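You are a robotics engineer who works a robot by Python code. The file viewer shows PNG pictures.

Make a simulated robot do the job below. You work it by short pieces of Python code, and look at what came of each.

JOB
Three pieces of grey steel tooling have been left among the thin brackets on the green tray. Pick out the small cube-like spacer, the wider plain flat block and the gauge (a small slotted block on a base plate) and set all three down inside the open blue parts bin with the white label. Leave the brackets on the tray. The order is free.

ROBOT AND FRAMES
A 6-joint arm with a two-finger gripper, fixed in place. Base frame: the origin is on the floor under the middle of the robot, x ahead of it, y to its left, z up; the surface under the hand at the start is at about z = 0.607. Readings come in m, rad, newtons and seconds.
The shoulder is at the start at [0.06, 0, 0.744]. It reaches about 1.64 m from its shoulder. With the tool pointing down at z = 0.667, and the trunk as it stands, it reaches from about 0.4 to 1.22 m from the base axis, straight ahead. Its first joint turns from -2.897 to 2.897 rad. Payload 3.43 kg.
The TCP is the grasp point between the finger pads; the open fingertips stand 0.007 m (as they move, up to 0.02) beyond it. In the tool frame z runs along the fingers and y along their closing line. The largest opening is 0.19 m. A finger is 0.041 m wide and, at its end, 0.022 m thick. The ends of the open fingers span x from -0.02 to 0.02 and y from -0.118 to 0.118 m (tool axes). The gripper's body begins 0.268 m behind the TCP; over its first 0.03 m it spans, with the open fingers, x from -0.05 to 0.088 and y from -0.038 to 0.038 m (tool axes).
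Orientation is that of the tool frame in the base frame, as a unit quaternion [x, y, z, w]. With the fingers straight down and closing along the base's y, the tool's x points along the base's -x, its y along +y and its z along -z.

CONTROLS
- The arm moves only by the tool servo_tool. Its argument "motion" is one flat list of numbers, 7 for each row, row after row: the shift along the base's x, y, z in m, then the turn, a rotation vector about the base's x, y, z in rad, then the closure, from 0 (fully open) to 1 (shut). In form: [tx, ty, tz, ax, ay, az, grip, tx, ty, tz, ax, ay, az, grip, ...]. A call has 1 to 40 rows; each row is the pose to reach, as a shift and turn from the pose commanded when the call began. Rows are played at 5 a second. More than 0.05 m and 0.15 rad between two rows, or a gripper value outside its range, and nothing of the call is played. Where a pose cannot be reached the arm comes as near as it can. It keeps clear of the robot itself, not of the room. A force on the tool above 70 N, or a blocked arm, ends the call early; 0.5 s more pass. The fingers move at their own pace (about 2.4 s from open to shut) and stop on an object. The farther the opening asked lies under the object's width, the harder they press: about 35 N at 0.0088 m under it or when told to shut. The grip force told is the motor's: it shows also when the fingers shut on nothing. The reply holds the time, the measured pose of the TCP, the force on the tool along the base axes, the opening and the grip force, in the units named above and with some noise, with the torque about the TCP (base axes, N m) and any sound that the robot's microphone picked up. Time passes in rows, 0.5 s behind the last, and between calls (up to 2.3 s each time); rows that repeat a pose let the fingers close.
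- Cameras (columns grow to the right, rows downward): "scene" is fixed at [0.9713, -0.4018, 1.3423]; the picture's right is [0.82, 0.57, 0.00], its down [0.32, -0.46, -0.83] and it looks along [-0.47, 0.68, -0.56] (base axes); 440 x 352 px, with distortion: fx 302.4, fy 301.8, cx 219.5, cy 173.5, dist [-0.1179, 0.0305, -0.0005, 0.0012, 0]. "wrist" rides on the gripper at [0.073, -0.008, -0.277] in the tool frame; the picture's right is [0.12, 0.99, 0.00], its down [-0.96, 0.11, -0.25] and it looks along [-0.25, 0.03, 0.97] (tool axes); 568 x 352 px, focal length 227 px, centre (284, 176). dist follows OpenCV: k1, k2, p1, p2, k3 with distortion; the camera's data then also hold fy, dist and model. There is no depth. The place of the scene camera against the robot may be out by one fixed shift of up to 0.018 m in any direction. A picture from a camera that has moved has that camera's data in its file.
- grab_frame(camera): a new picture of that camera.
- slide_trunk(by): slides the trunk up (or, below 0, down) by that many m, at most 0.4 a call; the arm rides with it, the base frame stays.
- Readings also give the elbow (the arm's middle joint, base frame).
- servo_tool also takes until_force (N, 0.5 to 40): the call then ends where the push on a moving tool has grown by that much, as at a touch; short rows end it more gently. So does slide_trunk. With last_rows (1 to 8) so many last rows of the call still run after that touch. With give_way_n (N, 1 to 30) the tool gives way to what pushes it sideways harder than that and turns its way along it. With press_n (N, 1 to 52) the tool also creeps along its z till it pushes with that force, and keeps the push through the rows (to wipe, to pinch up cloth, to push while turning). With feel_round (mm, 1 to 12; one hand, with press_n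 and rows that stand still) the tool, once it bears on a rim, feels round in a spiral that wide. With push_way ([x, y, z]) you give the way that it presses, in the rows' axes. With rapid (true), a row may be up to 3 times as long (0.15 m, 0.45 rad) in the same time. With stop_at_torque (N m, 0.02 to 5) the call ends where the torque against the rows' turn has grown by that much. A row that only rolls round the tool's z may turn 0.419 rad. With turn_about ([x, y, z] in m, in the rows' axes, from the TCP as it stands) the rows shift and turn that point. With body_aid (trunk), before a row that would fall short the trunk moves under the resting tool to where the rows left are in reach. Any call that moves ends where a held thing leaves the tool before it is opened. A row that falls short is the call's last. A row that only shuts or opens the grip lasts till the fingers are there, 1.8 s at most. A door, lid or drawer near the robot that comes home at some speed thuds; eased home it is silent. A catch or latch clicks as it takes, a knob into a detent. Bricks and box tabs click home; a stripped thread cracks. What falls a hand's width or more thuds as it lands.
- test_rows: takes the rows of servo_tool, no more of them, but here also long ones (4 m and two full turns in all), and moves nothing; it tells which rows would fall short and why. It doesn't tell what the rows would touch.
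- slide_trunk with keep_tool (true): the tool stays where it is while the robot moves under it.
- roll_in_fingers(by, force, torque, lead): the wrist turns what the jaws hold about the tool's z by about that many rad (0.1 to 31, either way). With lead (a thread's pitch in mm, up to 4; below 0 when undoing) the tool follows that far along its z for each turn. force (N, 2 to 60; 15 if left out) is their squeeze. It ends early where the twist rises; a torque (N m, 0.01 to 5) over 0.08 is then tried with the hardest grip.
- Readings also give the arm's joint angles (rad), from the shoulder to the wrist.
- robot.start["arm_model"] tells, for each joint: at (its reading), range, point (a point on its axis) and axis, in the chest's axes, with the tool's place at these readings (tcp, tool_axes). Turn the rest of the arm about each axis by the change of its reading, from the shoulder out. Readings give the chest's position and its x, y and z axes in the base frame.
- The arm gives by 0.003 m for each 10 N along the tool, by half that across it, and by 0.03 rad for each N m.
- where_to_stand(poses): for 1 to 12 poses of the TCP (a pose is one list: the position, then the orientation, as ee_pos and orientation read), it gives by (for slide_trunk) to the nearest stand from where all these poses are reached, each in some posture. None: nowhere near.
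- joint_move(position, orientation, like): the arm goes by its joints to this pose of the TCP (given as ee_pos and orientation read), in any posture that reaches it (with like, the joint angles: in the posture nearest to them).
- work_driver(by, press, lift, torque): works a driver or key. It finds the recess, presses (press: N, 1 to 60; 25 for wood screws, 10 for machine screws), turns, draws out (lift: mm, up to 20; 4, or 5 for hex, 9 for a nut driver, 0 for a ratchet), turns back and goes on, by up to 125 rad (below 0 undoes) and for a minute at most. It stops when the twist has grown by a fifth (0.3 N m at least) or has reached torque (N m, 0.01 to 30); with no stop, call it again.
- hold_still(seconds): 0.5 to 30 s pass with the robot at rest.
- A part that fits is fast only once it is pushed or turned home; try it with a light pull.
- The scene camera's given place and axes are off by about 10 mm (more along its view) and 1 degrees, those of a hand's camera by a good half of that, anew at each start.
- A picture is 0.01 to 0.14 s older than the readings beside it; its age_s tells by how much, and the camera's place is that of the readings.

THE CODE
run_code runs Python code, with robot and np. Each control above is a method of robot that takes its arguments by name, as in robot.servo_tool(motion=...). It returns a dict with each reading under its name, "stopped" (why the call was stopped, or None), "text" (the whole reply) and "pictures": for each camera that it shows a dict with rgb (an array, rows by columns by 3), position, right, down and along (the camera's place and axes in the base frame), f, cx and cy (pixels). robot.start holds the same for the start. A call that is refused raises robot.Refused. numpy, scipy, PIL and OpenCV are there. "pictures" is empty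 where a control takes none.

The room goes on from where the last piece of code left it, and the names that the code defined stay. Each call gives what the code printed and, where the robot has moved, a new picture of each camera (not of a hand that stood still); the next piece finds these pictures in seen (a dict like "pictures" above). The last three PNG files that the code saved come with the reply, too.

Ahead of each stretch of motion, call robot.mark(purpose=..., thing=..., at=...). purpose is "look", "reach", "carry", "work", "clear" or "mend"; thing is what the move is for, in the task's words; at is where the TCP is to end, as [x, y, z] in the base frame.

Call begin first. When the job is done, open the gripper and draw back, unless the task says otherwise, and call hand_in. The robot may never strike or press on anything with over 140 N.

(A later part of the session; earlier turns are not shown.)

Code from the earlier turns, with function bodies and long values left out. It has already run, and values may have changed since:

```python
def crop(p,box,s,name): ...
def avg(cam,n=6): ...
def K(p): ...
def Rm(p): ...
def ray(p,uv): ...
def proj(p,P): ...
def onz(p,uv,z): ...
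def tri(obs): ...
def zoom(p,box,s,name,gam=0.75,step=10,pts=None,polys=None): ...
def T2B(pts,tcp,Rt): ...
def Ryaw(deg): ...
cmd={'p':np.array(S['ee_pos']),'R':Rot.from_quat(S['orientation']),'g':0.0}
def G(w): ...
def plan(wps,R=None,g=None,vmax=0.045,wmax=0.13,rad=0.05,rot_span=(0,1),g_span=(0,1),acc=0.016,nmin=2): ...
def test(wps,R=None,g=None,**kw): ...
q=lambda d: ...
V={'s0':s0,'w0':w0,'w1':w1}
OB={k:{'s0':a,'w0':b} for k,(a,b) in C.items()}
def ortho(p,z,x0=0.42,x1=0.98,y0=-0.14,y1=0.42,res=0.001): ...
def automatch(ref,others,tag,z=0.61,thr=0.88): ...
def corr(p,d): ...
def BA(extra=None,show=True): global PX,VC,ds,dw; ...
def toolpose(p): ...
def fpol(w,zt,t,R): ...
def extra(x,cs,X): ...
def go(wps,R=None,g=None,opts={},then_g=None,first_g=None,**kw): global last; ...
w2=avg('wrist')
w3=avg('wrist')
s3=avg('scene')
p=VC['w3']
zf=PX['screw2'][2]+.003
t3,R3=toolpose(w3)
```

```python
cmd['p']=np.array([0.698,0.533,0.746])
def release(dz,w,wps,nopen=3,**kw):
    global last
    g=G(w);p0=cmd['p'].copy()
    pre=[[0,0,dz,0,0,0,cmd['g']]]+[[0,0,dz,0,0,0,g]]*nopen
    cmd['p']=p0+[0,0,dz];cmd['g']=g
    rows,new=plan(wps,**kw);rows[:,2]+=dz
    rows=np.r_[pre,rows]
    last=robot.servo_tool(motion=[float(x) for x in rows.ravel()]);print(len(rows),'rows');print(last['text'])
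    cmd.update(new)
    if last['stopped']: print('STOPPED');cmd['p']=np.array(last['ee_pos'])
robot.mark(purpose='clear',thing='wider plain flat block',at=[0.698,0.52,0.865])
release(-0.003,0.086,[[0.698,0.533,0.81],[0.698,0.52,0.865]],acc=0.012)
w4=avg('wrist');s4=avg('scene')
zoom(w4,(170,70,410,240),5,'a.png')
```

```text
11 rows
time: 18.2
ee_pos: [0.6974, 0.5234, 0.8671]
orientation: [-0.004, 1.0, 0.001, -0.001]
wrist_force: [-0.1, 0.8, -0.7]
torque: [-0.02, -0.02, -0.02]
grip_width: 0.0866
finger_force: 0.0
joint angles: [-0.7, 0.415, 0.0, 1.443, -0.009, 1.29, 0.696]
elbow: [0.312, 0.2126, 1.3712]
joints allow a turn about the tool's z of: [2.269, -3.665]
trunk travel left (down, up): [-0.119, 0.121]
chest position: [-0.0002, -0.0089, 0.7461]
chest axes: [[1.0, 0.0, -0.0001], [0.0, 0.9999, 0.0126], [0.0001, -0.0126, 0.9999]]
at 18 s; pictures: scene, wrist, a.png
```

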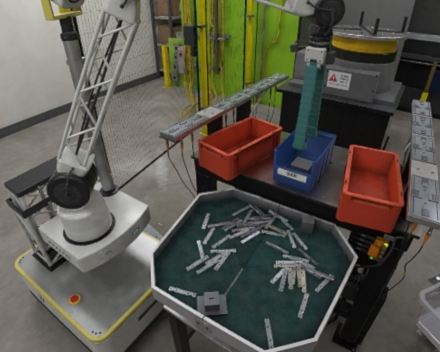

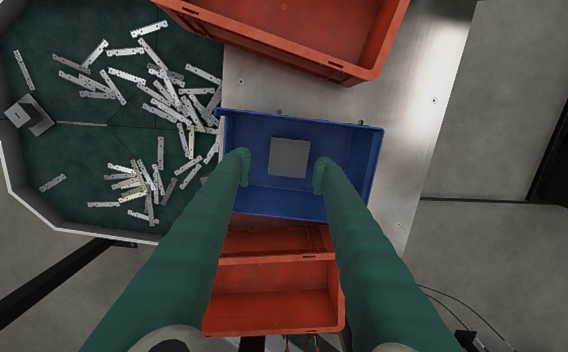

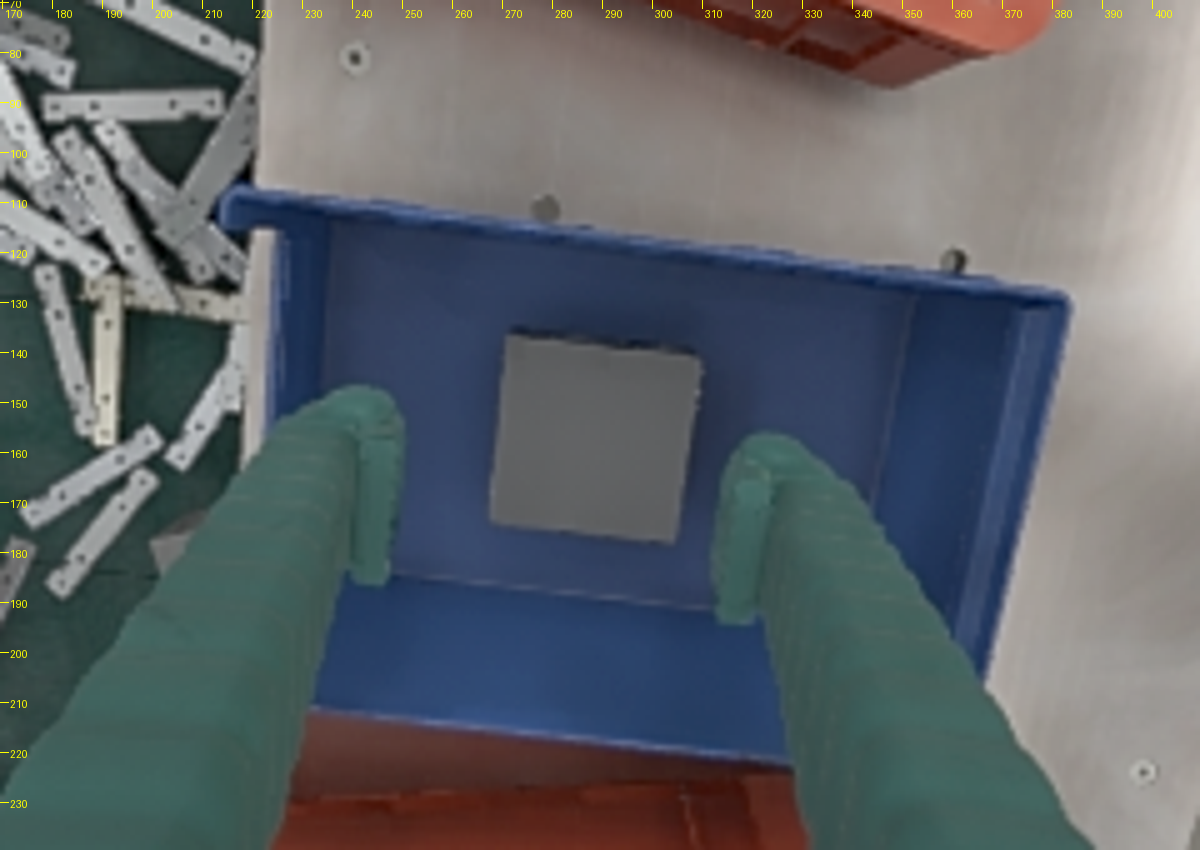

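```python
p=corr(w4,dw)
print([onz(p,uv,0.750) for uv in [(270.7,136.7),(310,141),(304.5,178.2),(267.3,173.8)]])
a=np.radians(39.3);gc=np.array([0.6956,-0.0573])+0.003*np.array([-np.sin(a),np.cos(a)])
robot.mark(purpose='reach',thing='gauge',at=[gc[0],gc[1],0.633])
go([[0.697,0.32,0.87],[gc[0],gc[1],0.74],[gc[0],gc[1],0.678]],Ryaw(39.3-90),G(0.053),rad=[0.08,0.055],rot_span=(0.12,0.9),g_span=(0.05,0.7))
w5=avg('wrist');s5=avg('scene')
t5,R5=toolpose(w5);print(t5)
p=corr(w5,dw);tt=t5.copy();tt[2]=0.633
zoom(w5,(200,100,370,220),7,'a.png',polys=[proj(p,[PX[k] for k in('gt1','gt2','gt3','gt4')])]+[proj(p,q_) for q_ in fpol(.053,-.005,tt,R5)])
zoom(s5,(170,250,260,340),10,'b.png')
```

```text
[array([0.6632, 0.4989, 0.75  ]), array([0.662 , 0.5685, 0.75  ]), array([0.7306, 0.569 , 0.75  ]), array([0.7307, 0.5002, 0.75  ])]
17 rows
time: 22.0
ee_pos: [0.6945, -0.0526, 0.6789]
orientation: [0.429, 0.904, 0.001, 0.001]
wrist_force: [0.7, 0.0, 0.0]
torque: [-0.05, 0.0, -0.01]
grip_width: 0.0545
finger_force: 0.0
joint angles: [0.061, 0.269, 0.0, 2.07, -0.017, 0.801, 0.836]
elbow: [0.2951, -0.0145, 1.4137]
joints allow a turn about the tool's z of: [2.094, -3.84]
trunk travel left (down, up): [-0.119, 0.121]
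chest position: [-0.0002, -0.0091, 0.7462]
chest axes: [[1.0, 0.0, -0.0001], [0.0, 0.9999, 0.0128], [0.0001, -0.0128, 0.9999]]
[ 0.694  -0.053   0.6766]
at 22 s; pictures: scene, wrist, a.png, b.png
```

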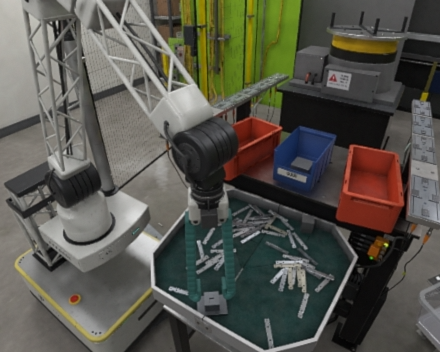

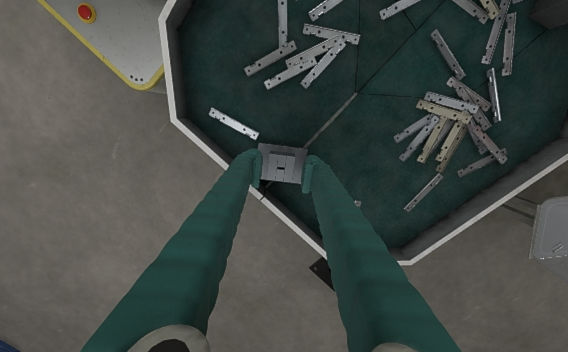

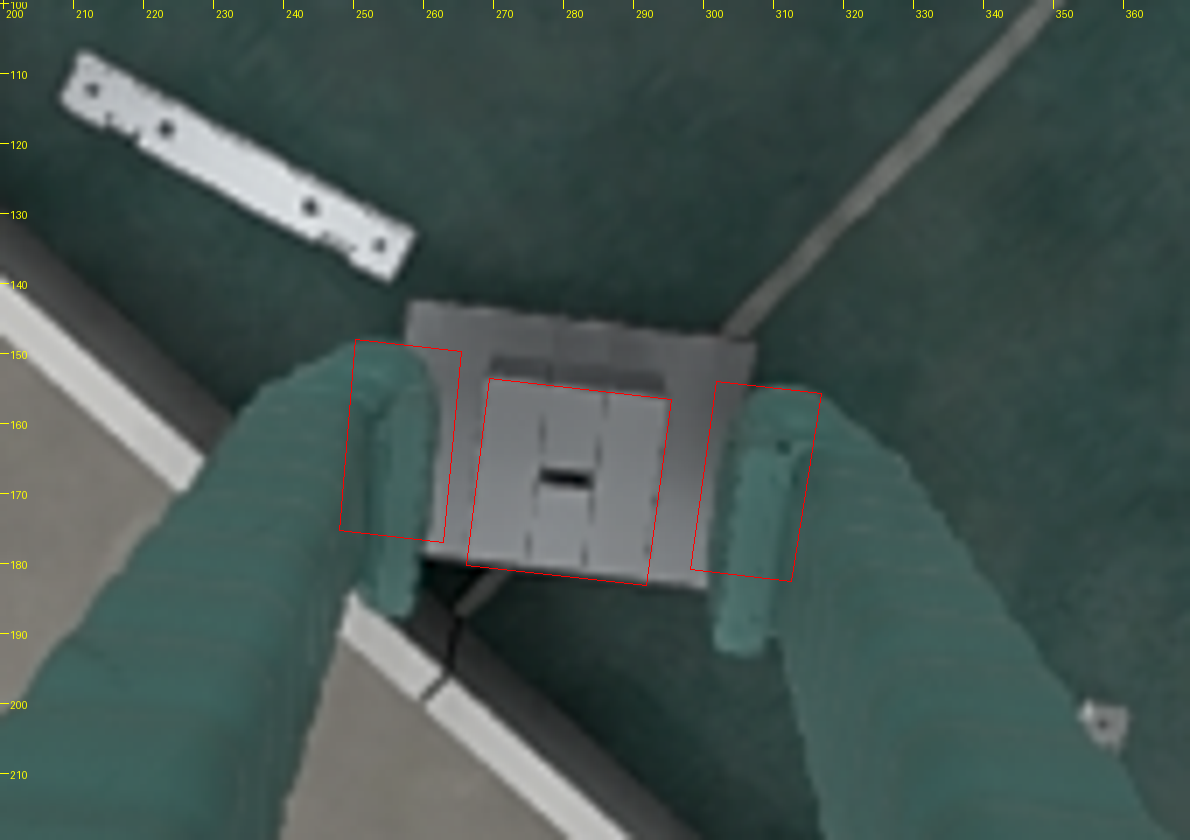

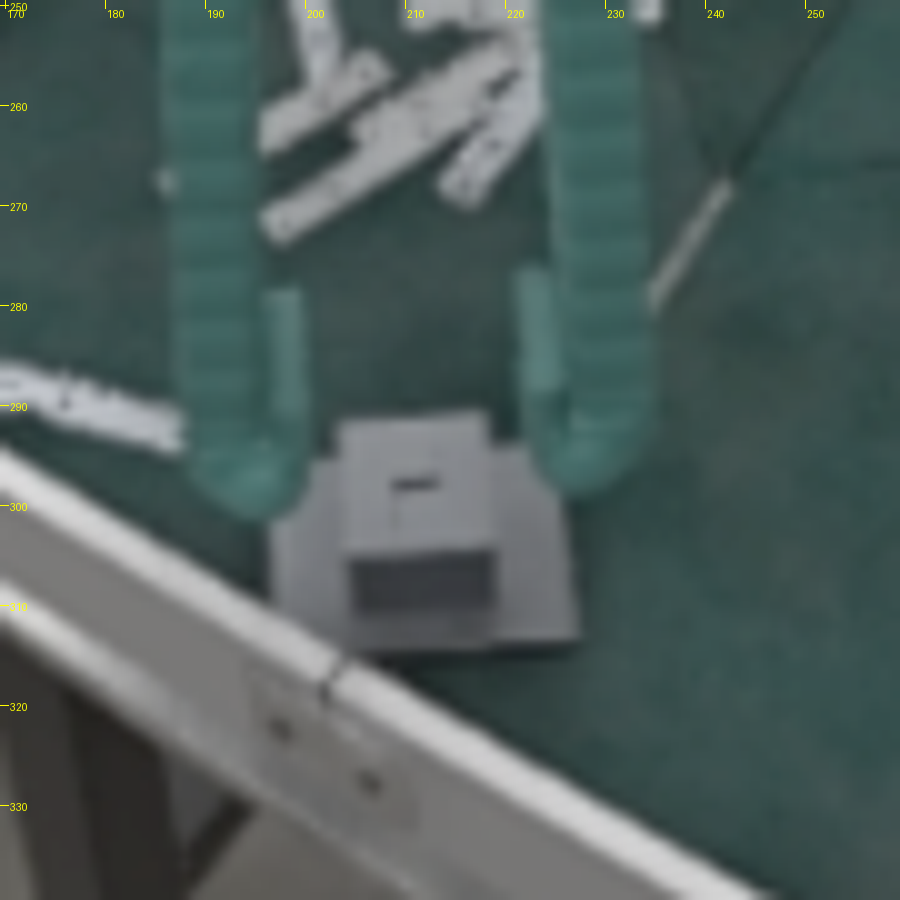

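```python
print([onz(p,uv,0.6375) for uv in [(228,165),(264,196.5),(200,139.5)]])
go([[gc[0],gc[1],0.633]],g=G(0.049),then_g=1.0,vmax=0.015,acc=0.008)
w6=avg('wrist');s6=avg('scene');t6,R6=toolpose(w6);print(t6)
zoom(w6,(200,100,370,220),7,'a.png')
zoom(s6,(170,250,260,340),10,'b.png')
```

```text
[array([ 0.6383, -0.1096,  0.6375]), array([ 0.7096, -0.1064,  0.6375]), array([ 0.5855, -0.111 ,  0.6375])]
8 rows
time: 24.8
ee_pos: [0.6945, -0.0532, 0.638]
orientation: [0.429, 0.903, 0.001, 0.0]
wrist_force: [-2.6, -2.1, 9.7]
mean force: [-1.84, -1.42, 8.76]
torque: [-0.01, 0.04, -0.14]
grip_width: 0.0386
finger_force: 34.1
joint angles: [0.063, 0.311, 0.0, 2.11, -0.019, 0.721, 0.838]
elbow: [0.3181, -0.0182, 1.4023]
joints allow a turn about the tool's z of: [2.094, -3.84]
trunk travel left (down, up): [-0.119, 0.121]
chest position: [-0.0004, -0.0091, 0.7462]
chest axes: [[1.0, -0.0001, 0.0002], [0.0001, 0.9999, 0.0128], [-0.0002, -0.0128, 0.9999]]
[ 0.691  -0.0536  0.635 ]
at 25 s; pictures: scene, wrist, a.png, b.png
```

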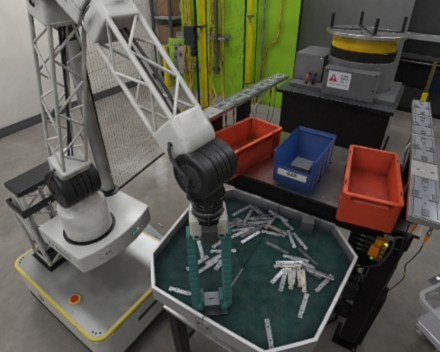

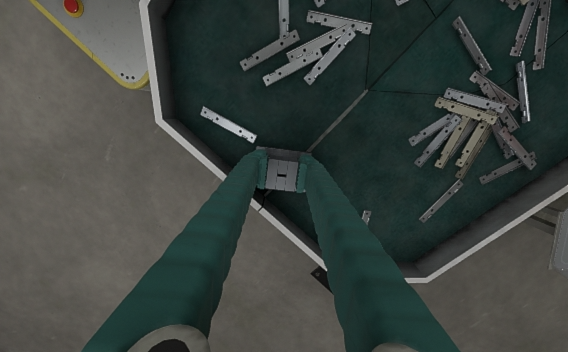

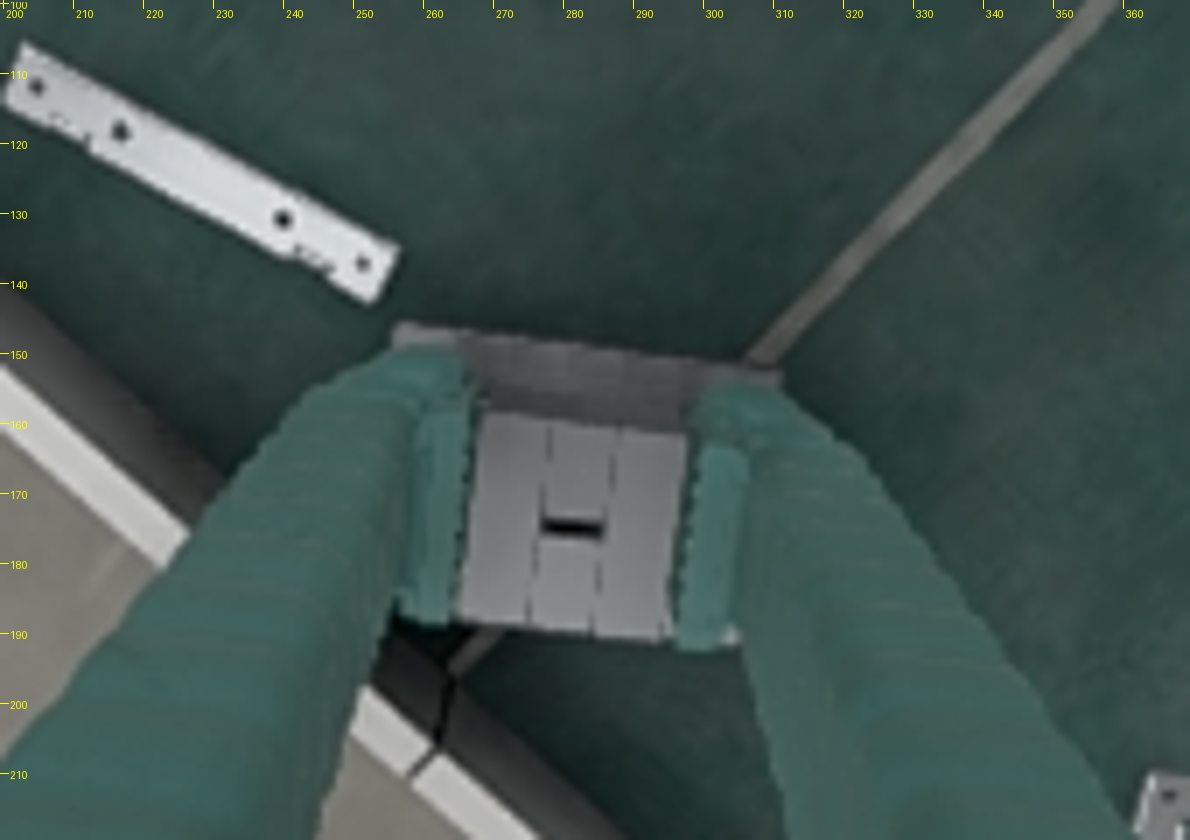

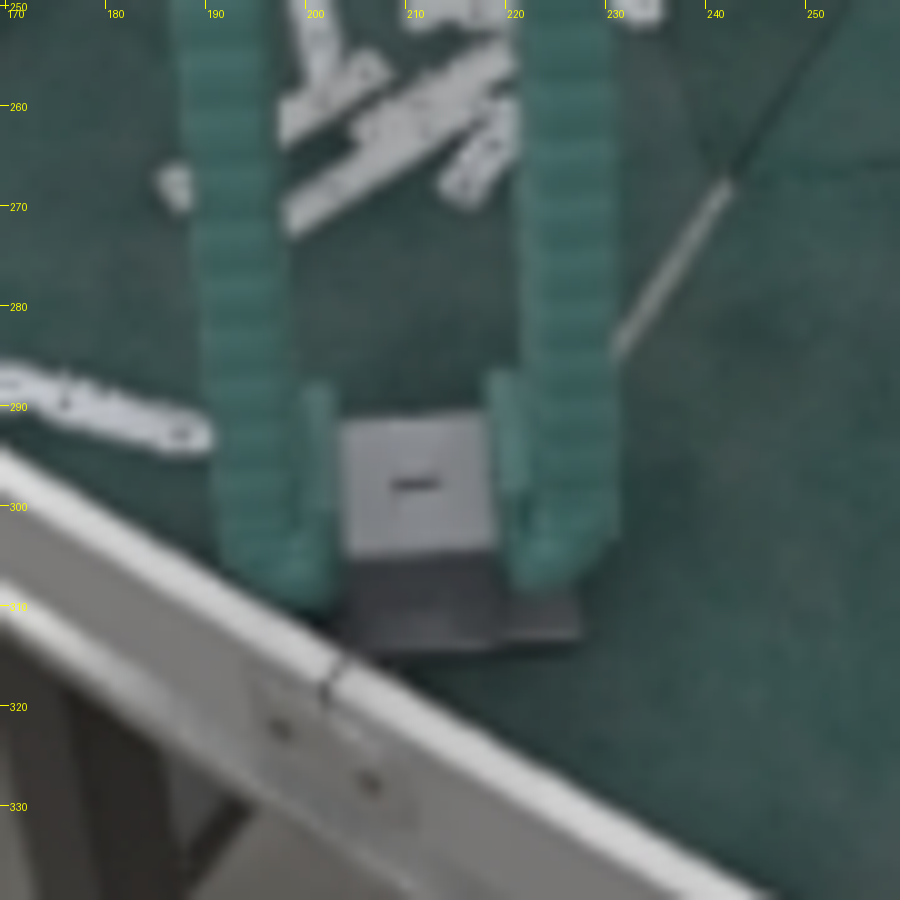

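```python
robot.mark(purpose='carry',thing='gauge',at=[0.698,0.609,0.751])
go([[gc[0],gc[1]+0.008,0.75],[0.698,0.34,0.905],[0.698,0.595,0.895]],Ryaw(-89.5),vmax=0.045,acc=0.012,rad=[0.07,0.09],rot_span=(0.1,0.92))
w7=avg('wrist');s7=avg('scene');t7,R7=toolpose(w7);print(t7)
zoom(w7,(190,90,380,330),5,'a.png')
zoom(s7,(255,90,355,200),9,'b.png')
```

```text
21 rows
time: 29.6
ee_pos: [0.6987, 0.5966, 0.8966]
orientation: [0.705, 0.709, -0.001, -0.001]
wrist_force: [0.3, -0.2, -7.5]
torque: [0.02, -0.04, 0.0]
grip_width: 0.0386
finger_force: 33.7
joint angles: [-0.763, 0.487, 0.0, 1.262, -0.007, 1.403, 2.332]
elbow: [0.3299, 0.2597, 1.3495]
joints allow a turn about the tool's z of: [0.698, -5.236]
trunk travel left (down, up): [-0.119, 0.121]
chest position: [-0.0002, -0.0088, 0.7461]
chest axes: [[1.0, 0.0, -0.0002], [0.0, 0.9999, 0.0124], [0.0002, -0.0124, 0.9999]]
[0.6972 0.5973 0.8967]
at 30 s; pictures: scene, wrist, a.png, b.png
```

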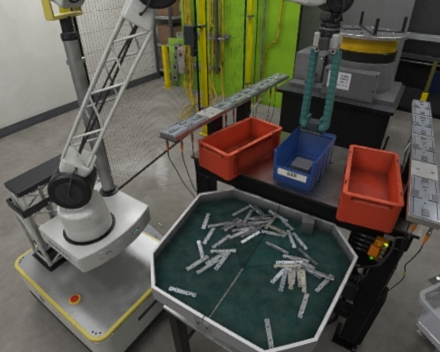

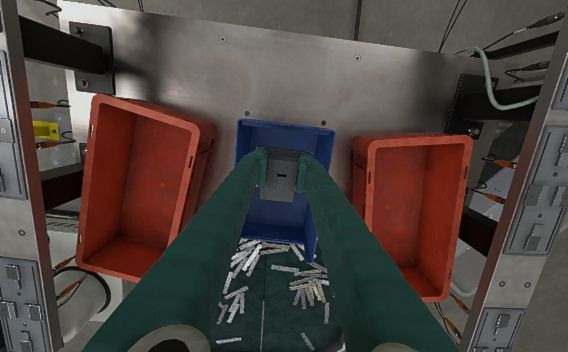

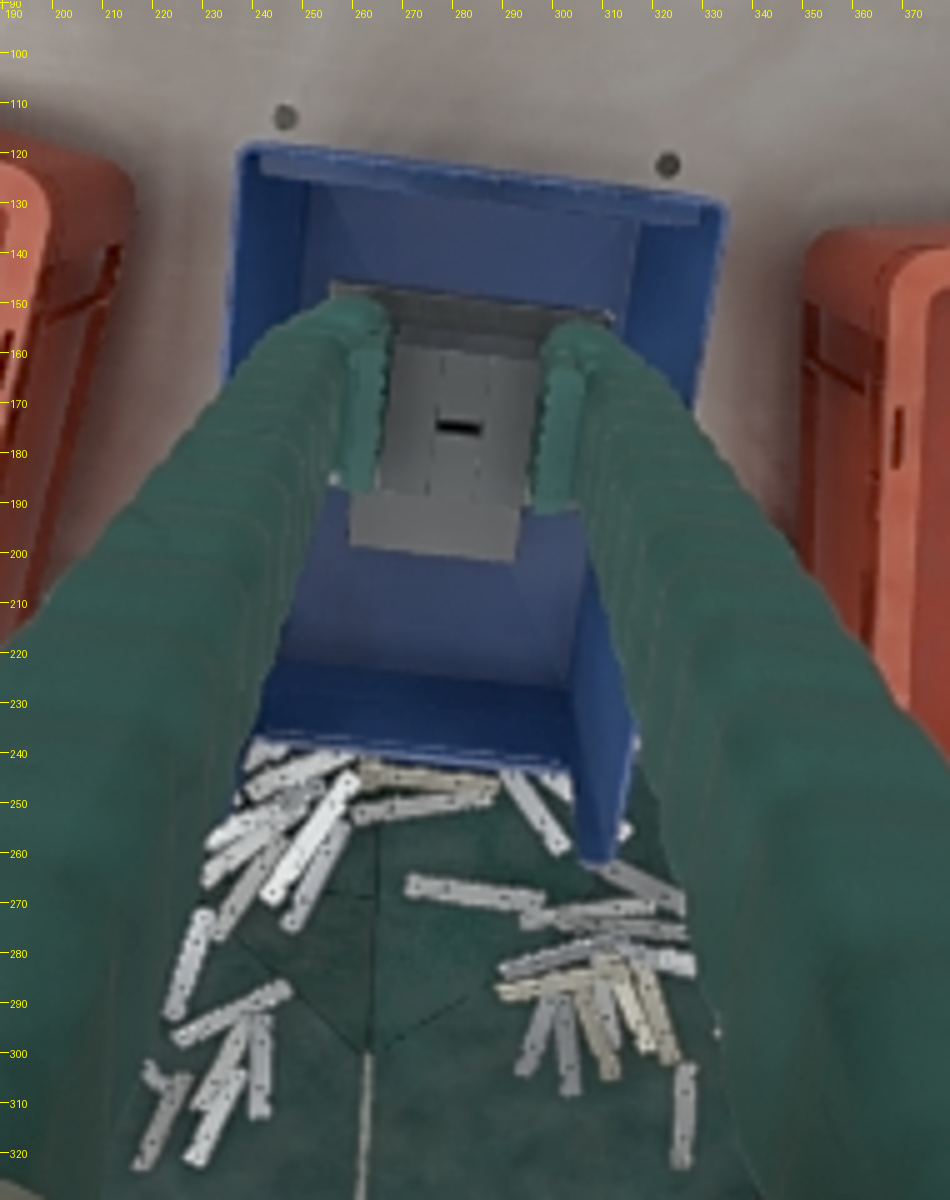

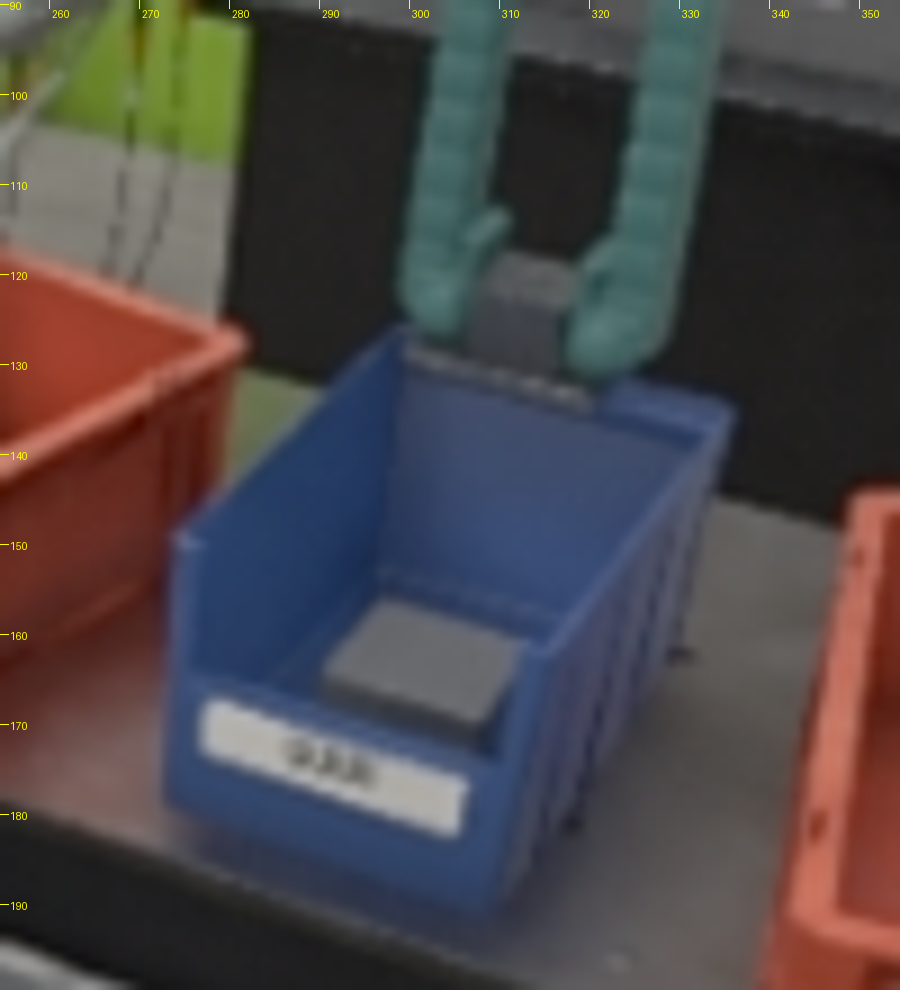

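```python
p=corr(w7,dw)
for nm,uv,z in [('bl',(237,117.7),.835),('br',(335.3,129.8),.835),('lip',(243,124.3),.825),('lip',(329,134.5),.825),('blk front',(259.5,198.7),.75),('blk front',(292.2,202),.75),('floor fr',(303,227.5),.715),('plate',(255.7,145.7),t7[2]-.028),('plate',(311.7,152),t7[2]-.028),('slot',(281.3,175),t7[2]+.004),('post',(305,262),.835)]:
    print(nm,onz(p,uv,z))
```

```text
bl [0.6222 0.6566 0.835 ]
br [0.7709 0.6571 0.835 ]
lip [0.6301 0.6476 0.825 ]
lip [0.7647 0.6485 0.825 ]
blk front [0.6622 0.5001 0.75  ]
blk front [0.7291 0.501  0.75  ]
floor fr [0.7649 0.4291 0.715 ]
plate [0.6571 0.6232 0.8687]
plate [0.7358 0.624  0.8687]
slot [0.6967 0.5941 0.9007]
post [0.759  0.4239 0.835 ]
at 30 s; pictures: none, as the robot has not moved
```

```python
robot.mark(purpose='carry',thing='gauge',at=[0.698,0.610,0.751])
go([[0.698,0.610,0.82],[0.698,0.610,0.763]],vmax=0.03,acc=0.01,rad=0.025)
if not last['stopped']:
    go([[0.698,0.610,0.742]],vmax=0.003,acc=0.01,opts=dict(until_force=5))
```

```text
8 rows
time: 31.7
ee_pos: [0.699, 0.6101, 0.7654]
orientation: [0.705, 0.709, -0.001, -0.001]
wrist_force: [0.1, 0.0, -7.7]
torque: [0.02, -0.04, 0.01]
grip_width: 0.0386
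finger_force: 34.0
joint angles: [-0.775, 0.539, 0.0, 1.431, -0.009, 1.182, 2.344]
elbow: [0.3475, 0.287, 1.3286]
joints allow a turn about the tool's z of: [0.698, -5.236]
trunk travel left (down, up): [-0.119, 0.121]
chest position: [-0.0001, -0.0088, 0.7461]
chest axes: [[1.0, 0.0, -0.0002], [0.0, 0.9999, 0.0123], [0.0002, -0.0123, 0.9999]]
8 rows
time: 33.4
ee_pos: [0.6994, 0.6127, 0.7541]
orientation: [0.705, 0.709, -0.001, -0.001]
wrist_force: [-0.6, -1.0, -4.2]
torque: [0.09, -0.05, 0.01]
grip_width: 0.0386
finger_force: 33.9
joint angles: [-0.775, 0.545, 0.0, 1.445, -0.009, 1.161, 2.344]
elbow: [0.3509, 0.2862, 1.3243]
joints allow a turn about the tool's z of: [0.698, -5.236]
trunk travel left (down, up): [-0.119, 0.121]
chest position: [-0.0002, -0.0088, 0.7461]
chest axes: [[1.0, 0.0, -0.0002], [0.0, 0.9999, 0.0124], [0.0002, -0.0124, 0.9999]]
stopped in row 6: the force on the tool changed by as much as was asked; the commanded pose now lies on the row's line, as far along as the tool got
STOPPED stopped in row 6: the force on the tool changed by as much as was asked; the commanded pose now lies on the row's line, as far along as the tool got
at 33 s; pictures: scene, wrist
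```

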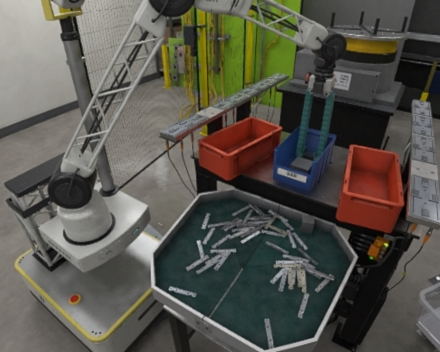

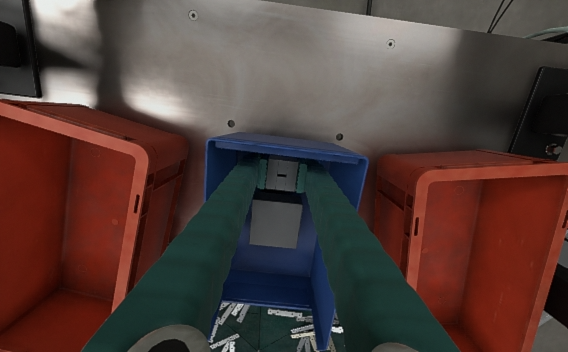

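```python
cmd['p']=np.array([0.698,0.610,0.752])
robot.mark(purpose='clear',thing='gauge',at=[0.698,0.585,0.872])
release(-0.001,0.051,[[0.698,0.610,0.81],[0.698,0.585,0.872]],acc=0.012,rad=0.025)
w8=avg('wrist');s8=avg('scene');t8,R8=toolpose(w8);print(t8)
zoom(w8,(200,90,500,330),4,'a.png')
zoom(s5,(170,170,255,310),7,'b.png')
```

```text
11 rows
time: 36.7
ee_pos: [0.6976, 0.5866, 0.8751]
orientation: [0.705, 0.709, 0.001, -0.001]
wrist_force: [0.8, 0.0, 0.6]
torque: [-0.02, 0.04, -0.03]
grip_width: 0.0507
finger_force: 0.1
joint angles: [-0.756, 0.478, 0.0, 1.321, -0.007, 1.349, 2.323]
elbow: [0.3301, 0.253, 1.3517]
joints allow a turn about the tool's z of: [0.698, -5.236]
trunk travel left (down, up): [-0.119, 0.121]
chest position: [-0.0002, -0.0089, 0.7461]
chest axes: [[1.0, 0.0, -0.0001], [0.0, 0.9999, 0.0125], [0.0001, -0.0125, 0.9999]]
[0.6968 0.5867 0.8743]
at 37 s; pictures: scene, wrist, a.png, b.png
```

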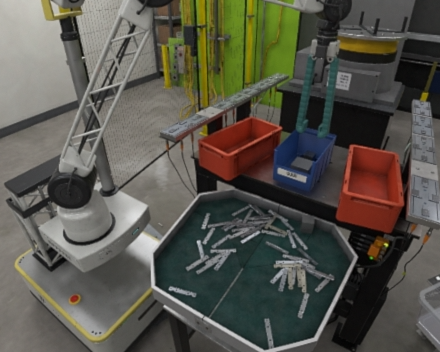

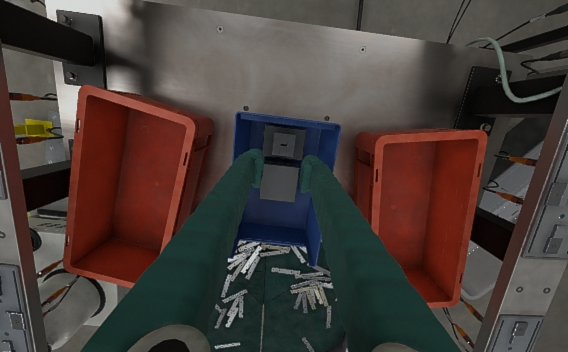

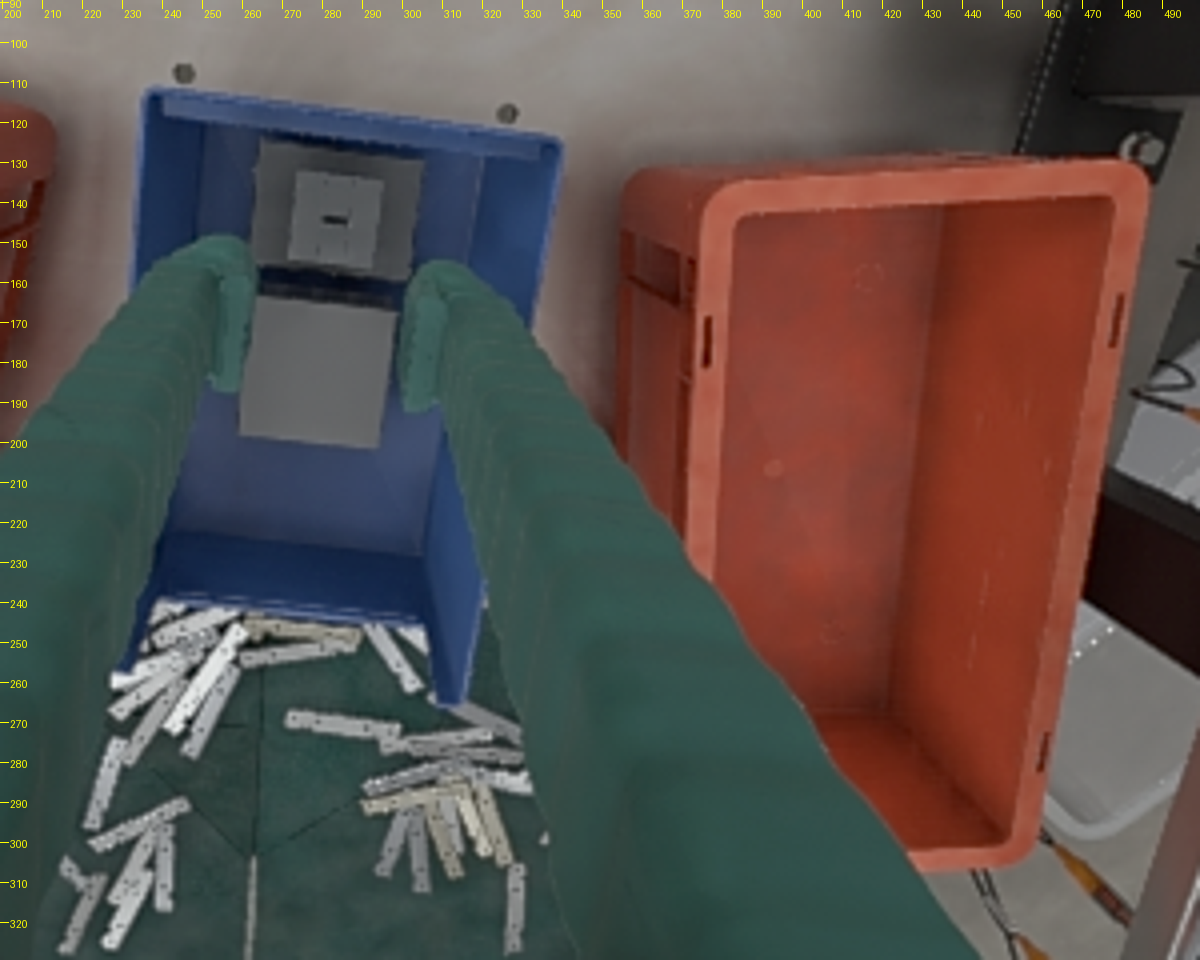

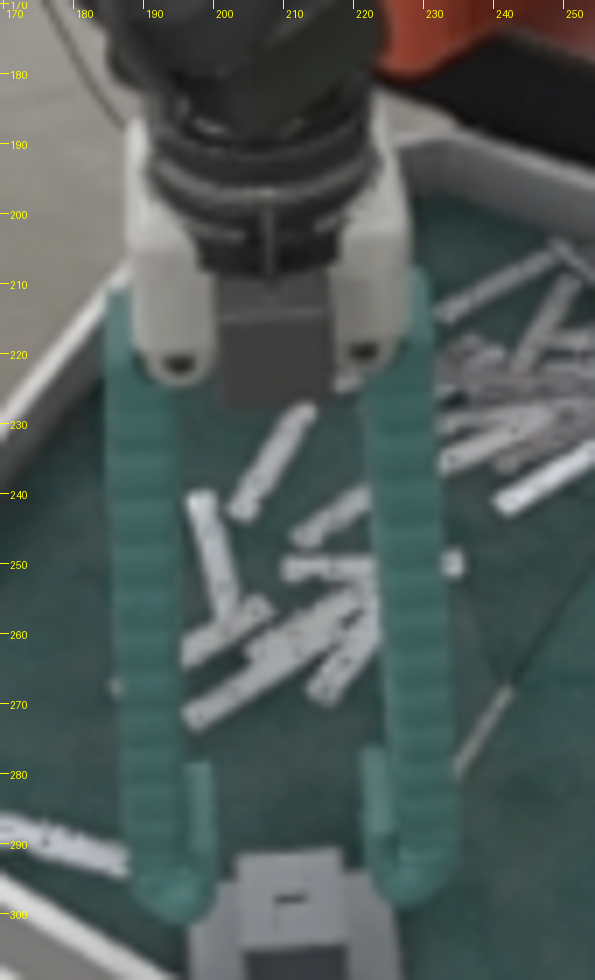

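```python
ps=corr(s5,ds)
def onplane(p,uv,P,n):
    o,d=ray(p,uv);return o+d*((P-o)@n)/(d@n)
for uv in [(187,293),(199.5,293),(222,290),(234.7,290),(185.5,250),(233,250),(184.5,222),(231.5,222),(195,301.3),(228,299)]:
    X=onplane(ps,uv,T2B([-.017,0,0],t5,R5),R5[:,0]);print(uv,(X-t5)@R5)
p0=VC['w0'];p8=corr(w8,dw)
print('slot1',tri([(p8,(376.3,174.7)),(ps,(350,151.5))]))
print('slot2',tri([(p0,(297.5,211)),(ps,(345.3,181.2))]))
for uv,z in [((274.5,214),.83),((278,210.7),.83),((300,209),.83),((280,197.3),.711),((300,196.3),.711),((276.3,201),.711)]: print('orange',onz(p0,uv,z))
for uv in [(300,182),(302.7,162),(305,142)]: print('table edge',onz(p0,uv,.711))
for uv in [(296.9,168),(298.4,152),(295.3,186)]: print('wall in',onz(p0,uv,.637))
for uv in [(282.7,161.7),(285.8,173.2),(296.9,170.2),(294.2,158.7)]: print('sp',onz(p0,uv,.646))
zoom(w2,(425,245,515,345),10,'a.png',gam=.6,polys=[proj(VC['w2'],[PX['sp_-x-y'],PX['sp_+x-y'],PX['sp_+x-y']+PX['sp_-x+y']-PX['sp_-x-y'],PX['sp_-x+y']])])
```

```text
(187, 293) [-0.017  -0.0608 -0.0126]
(199.5, 293) [-0.017  -0.03   -0.0085]
(222, 290) [-0.017   0.0265 -0.0137]
(234.7, 290) [-0.017   0.0585 -0.0089]
(185.5, 250) [-0.017  -0.0522 -0.1726]
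(233, 250) [-0.017   0.0511 -0.1613]
(184.5, 222) [-0.017  -0.048  -0.2555]
(231.5, 222) [-0.017   0.0463 -0.2467]
(195, 301.3) [-0.017  -0.0433  0.027 ]
(228, 299) [-0.017  0.042  0.029]
slot1 (array([0.8449, 0.5866, 0.8189]), [0.0008, 0.0008])
slot2 (array([0.8784, 0.3904, 0.8214]), [0.0004, 0.0004])
orange [0.8898 0.3304 0.83  ]
orange [0.8795 0.3385 0.83  ]
orange [0.868  0.3949 0.83  ]
orange [0.8858 0.3434 0.711 ]
orange [0.8752 0.4051 0.711 ]
orange [0.8995 0.3333 0.711 ]
table edge [0.8291 0.3987 0.711 ]
table edge [0.7661 0.3981 0.711 ]
table edge [0.7062 0.3964 0.711 ]
wall in [0.8028 0.3902 0.637 ]
wall in [0.7486 0.3879 0.637 ]
wall in [0.8662 0.3933 0.637 ]
sp [0.7853 0.3401 0.646 ]
sp [0.8228 0.355  0.646 ]
sp [0.8082 0.3904 0.646 ]
sp [0.7709 0.3764 0.646 ]
at 37 s; pictures: a.png
```

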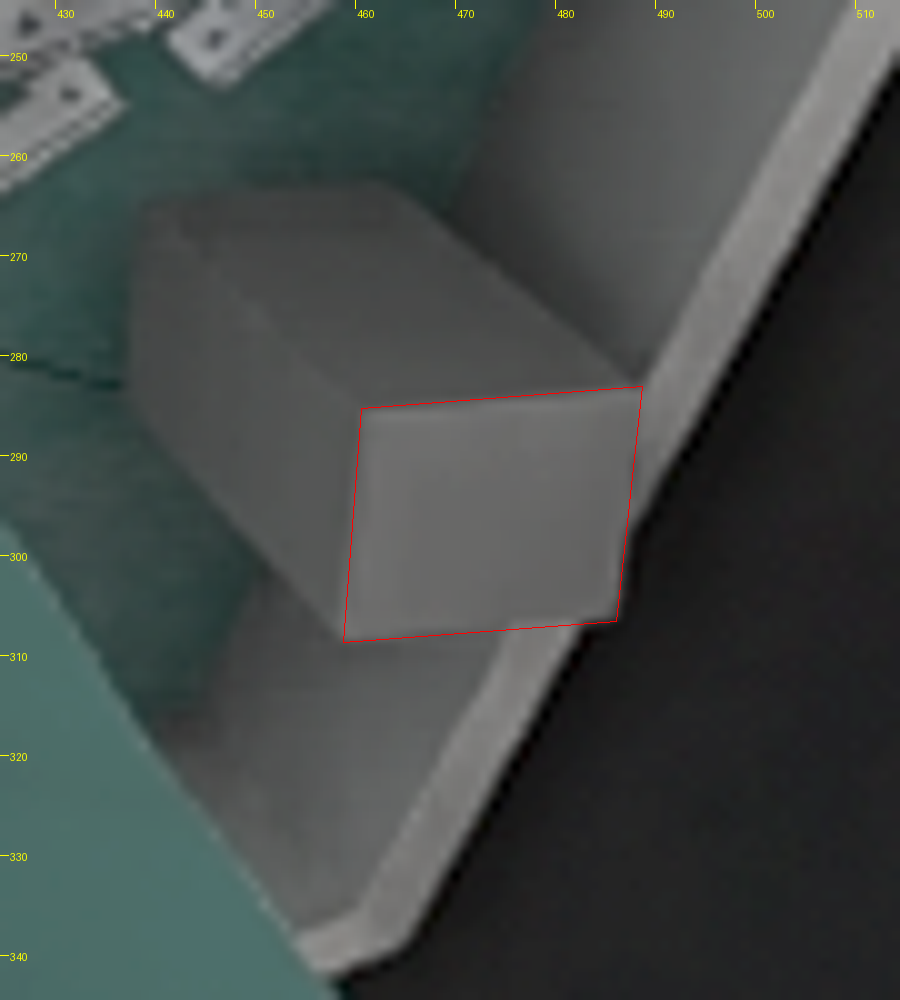

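```python
a=np.radians(21.0);u_=np.array([np.cos(a),np.sin(a)]);n_=np.array([np.sin(a),-np.cos(a)])
sc=np.array([0.797,0.3655])+0.0172*n_+[0,-0.0017];print(sc)
robot.mark(purpose='reach',thing='small cube-like spacer',at=[sc[0],sc[1],0.632])
go([[0.788,0.325,0.885],[sc[0]-0.004,sc[1]-0.006,0.72],[sc[0],sc[1],0.683]],Ryaw(21-90),G(0.051),rad=[0.055,0.02],rot_span=(0.05,0.6),vmax=0.04,acc=0.012)
w9=avg('wrist');s9=avg('scene');t9,R9=toolpose(w9);print(t9)
p=corr(w9,dw);tt=t9.copy();tt[2]=0.637
def fpol(w,zt,t,R,th=.032): return [T2B([[-.0205,s*w/2,zt],[.0205,s*w/2,zt],[.0205,s*(w/2+th),zt],[-.0205,s*(w/2+th),zt]],t,R) for s in(1,-1)]
SP=[PX['sp_-x-y'],PX['sp_+x-y'],PX['sp_+x-y']+PX['sp_-x+y']-PX['sp_-x-y'],PX['sp_-x+y']]
zoom(w9,(210,105,360,215),8,'a.png',gam=.6,polys=[proj(p,SP),proj(p,[[.7486,.3879,.637],[.8662,.3933,.637]])]+[proj(p,q_) for q_ in fpol(.051,0,tt,R9)])
zoom(s9,(270,140,370,250),9,'b.png')
```

```text
[0.8032 0.3477]
15 rows
time: 40.1
ee_pos: [0.8025, 0.3508, 0.6839]
orientation: [0.566, 0.825, 0.0, -0.002]
wrist_force: [0.2, -0.1, 0.3]
torque: [0.02, 0.03, 0.01]
grip_width: 0.0507
finger_force: 0.1
joint angles: [-0.456, 0.497, 0.0, 1.676, -0.012, 0.977, 1.665]
elbow: [0.4055, 0.1691, 1.3446]
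joints allow a turn about the tool's z of: [1.222, -4.538]
trunk travel left (down, up): [-0.119, 0.121]
chest position: [-0.0002, -0.009, 0.7462]
chest axes: [[1.0, -0.0001, -0.0001], [0.0001, 0.9999, 0.0126], [0.0001, -0.0126, 0.9999]]
[0.8014 0.3492 0.6823]
at 40 s; pictures: scene, wrist, a.png, b.png
```

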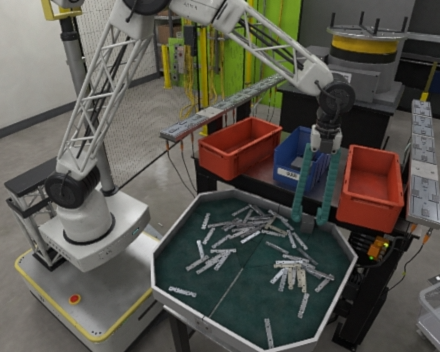

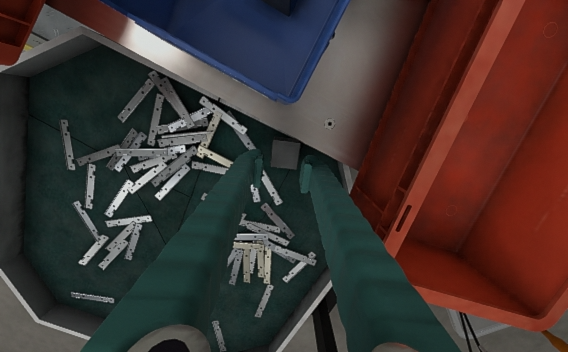

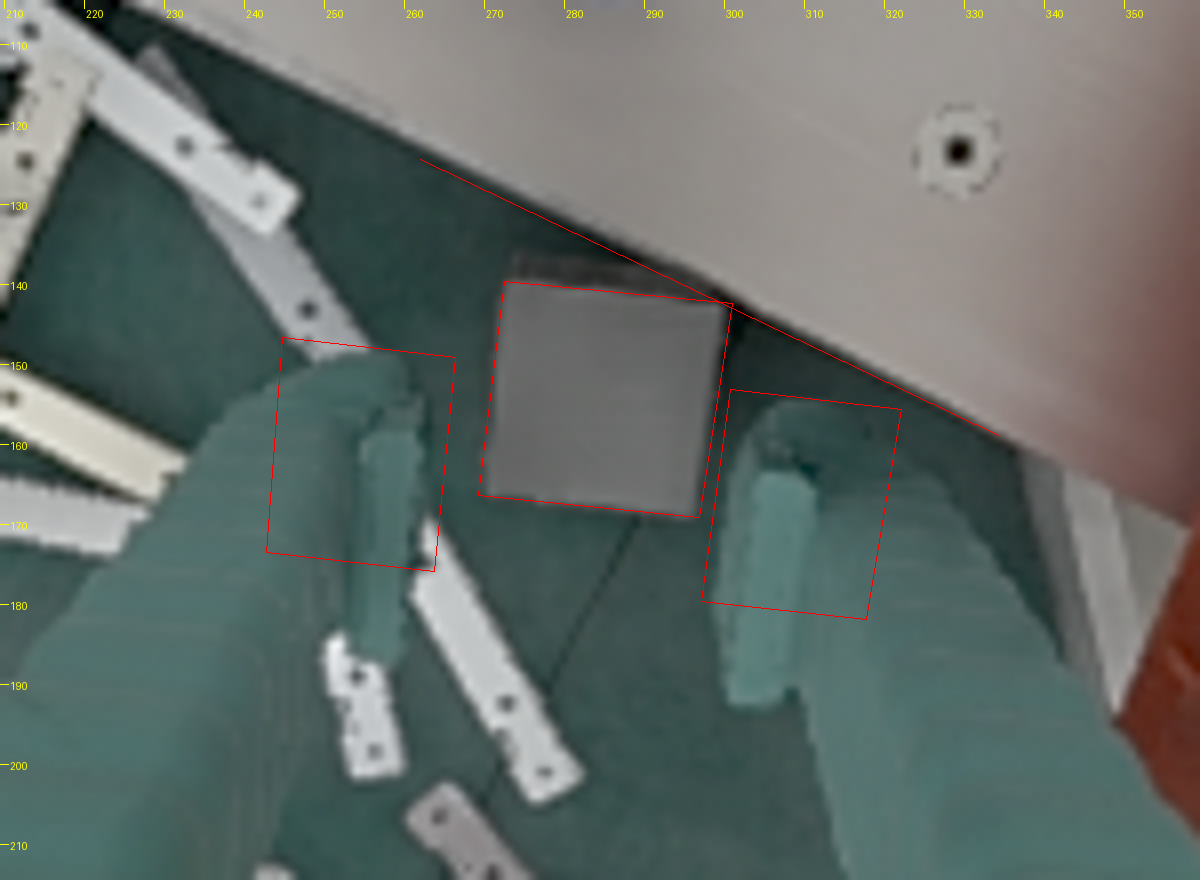

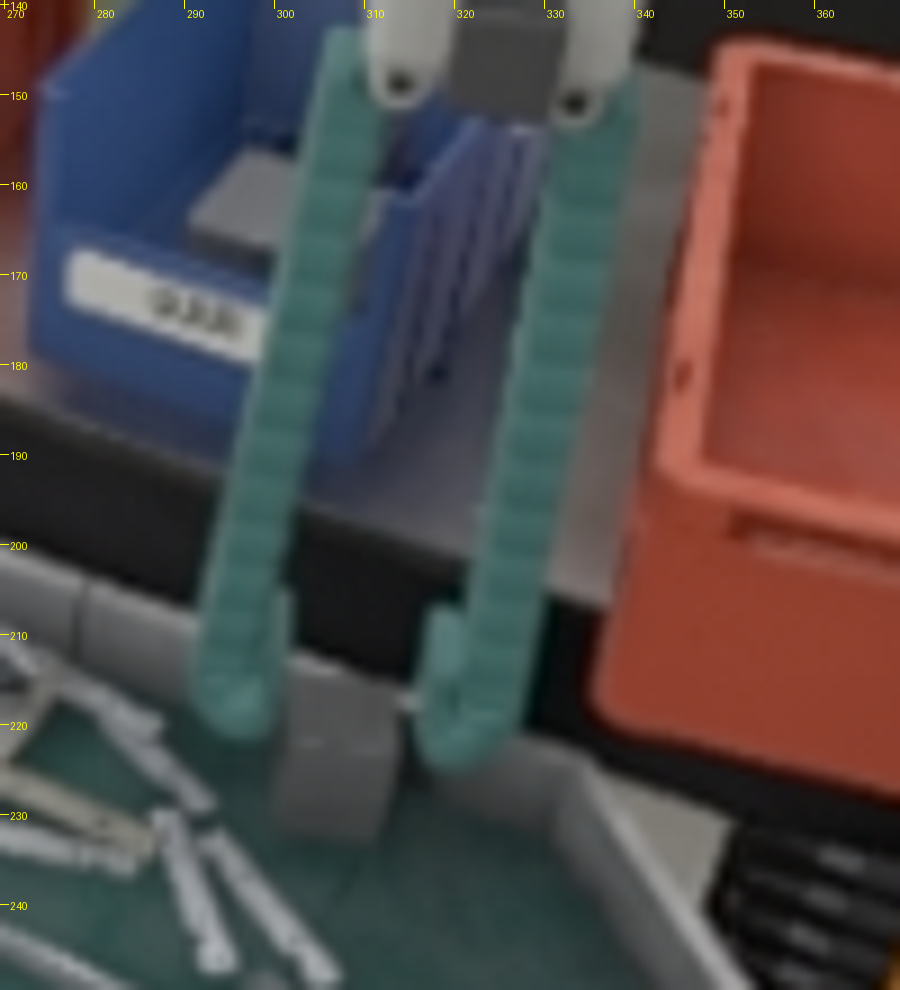

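```python
sc=sc+0.001*u_+0.0005*n_
robot.mark(purpose='reach',thing='small cube-like spacer',at=[sc[0],sc[1],0.634])
go([[sc[0],sc[1],0.668],[sc[0],sc[1],0.634]],then_g=1.0,vmax=0.014,acc=0.008)
w10=avg('wrist');s10=avg('scene');t10,R10=toolpose(w10);print(t10)
zoom(w10,(210,105,360,215),8,'a.png',gam=.6)
zoom(s10,(270,160,370,260),9,'b.png')
```

```text
8 rows
time: 42.5
ee_pos: [0.804, 0.35, 0.6362]
orientation: [0.566, 0.825, 0.001, -0.002]
wrist_force: [2.3, -0.3, 0.3]
mean force: [0.86, -0.38, 0.24]
torque: [-0.05, 0.0, 0.01]
grip_width: 0.0405
finger_force: 34.9
joint angles: [-0.452, 0.532, 0.0, 1.719, -0.01, 0.897, 1.662]
elbow: [0.4225, 0.1726, 1.3325]
joints allow a turn about the tool's z of: [1.222, -4.538]
trunk travel left (down, up): [-0.119, 0.121]
chest position: [-0.0002, -0.009, 0.7461]
chest axes: [[1.0, -0.0001, -0.0002], [0.0001, 0.9999, 0.0126], [0.0002, -0.0126, 0.9999]]
[0.8032 0.3496 0.6357]
at 43 s; pictures: scene, wrist, a.png, b.png
```

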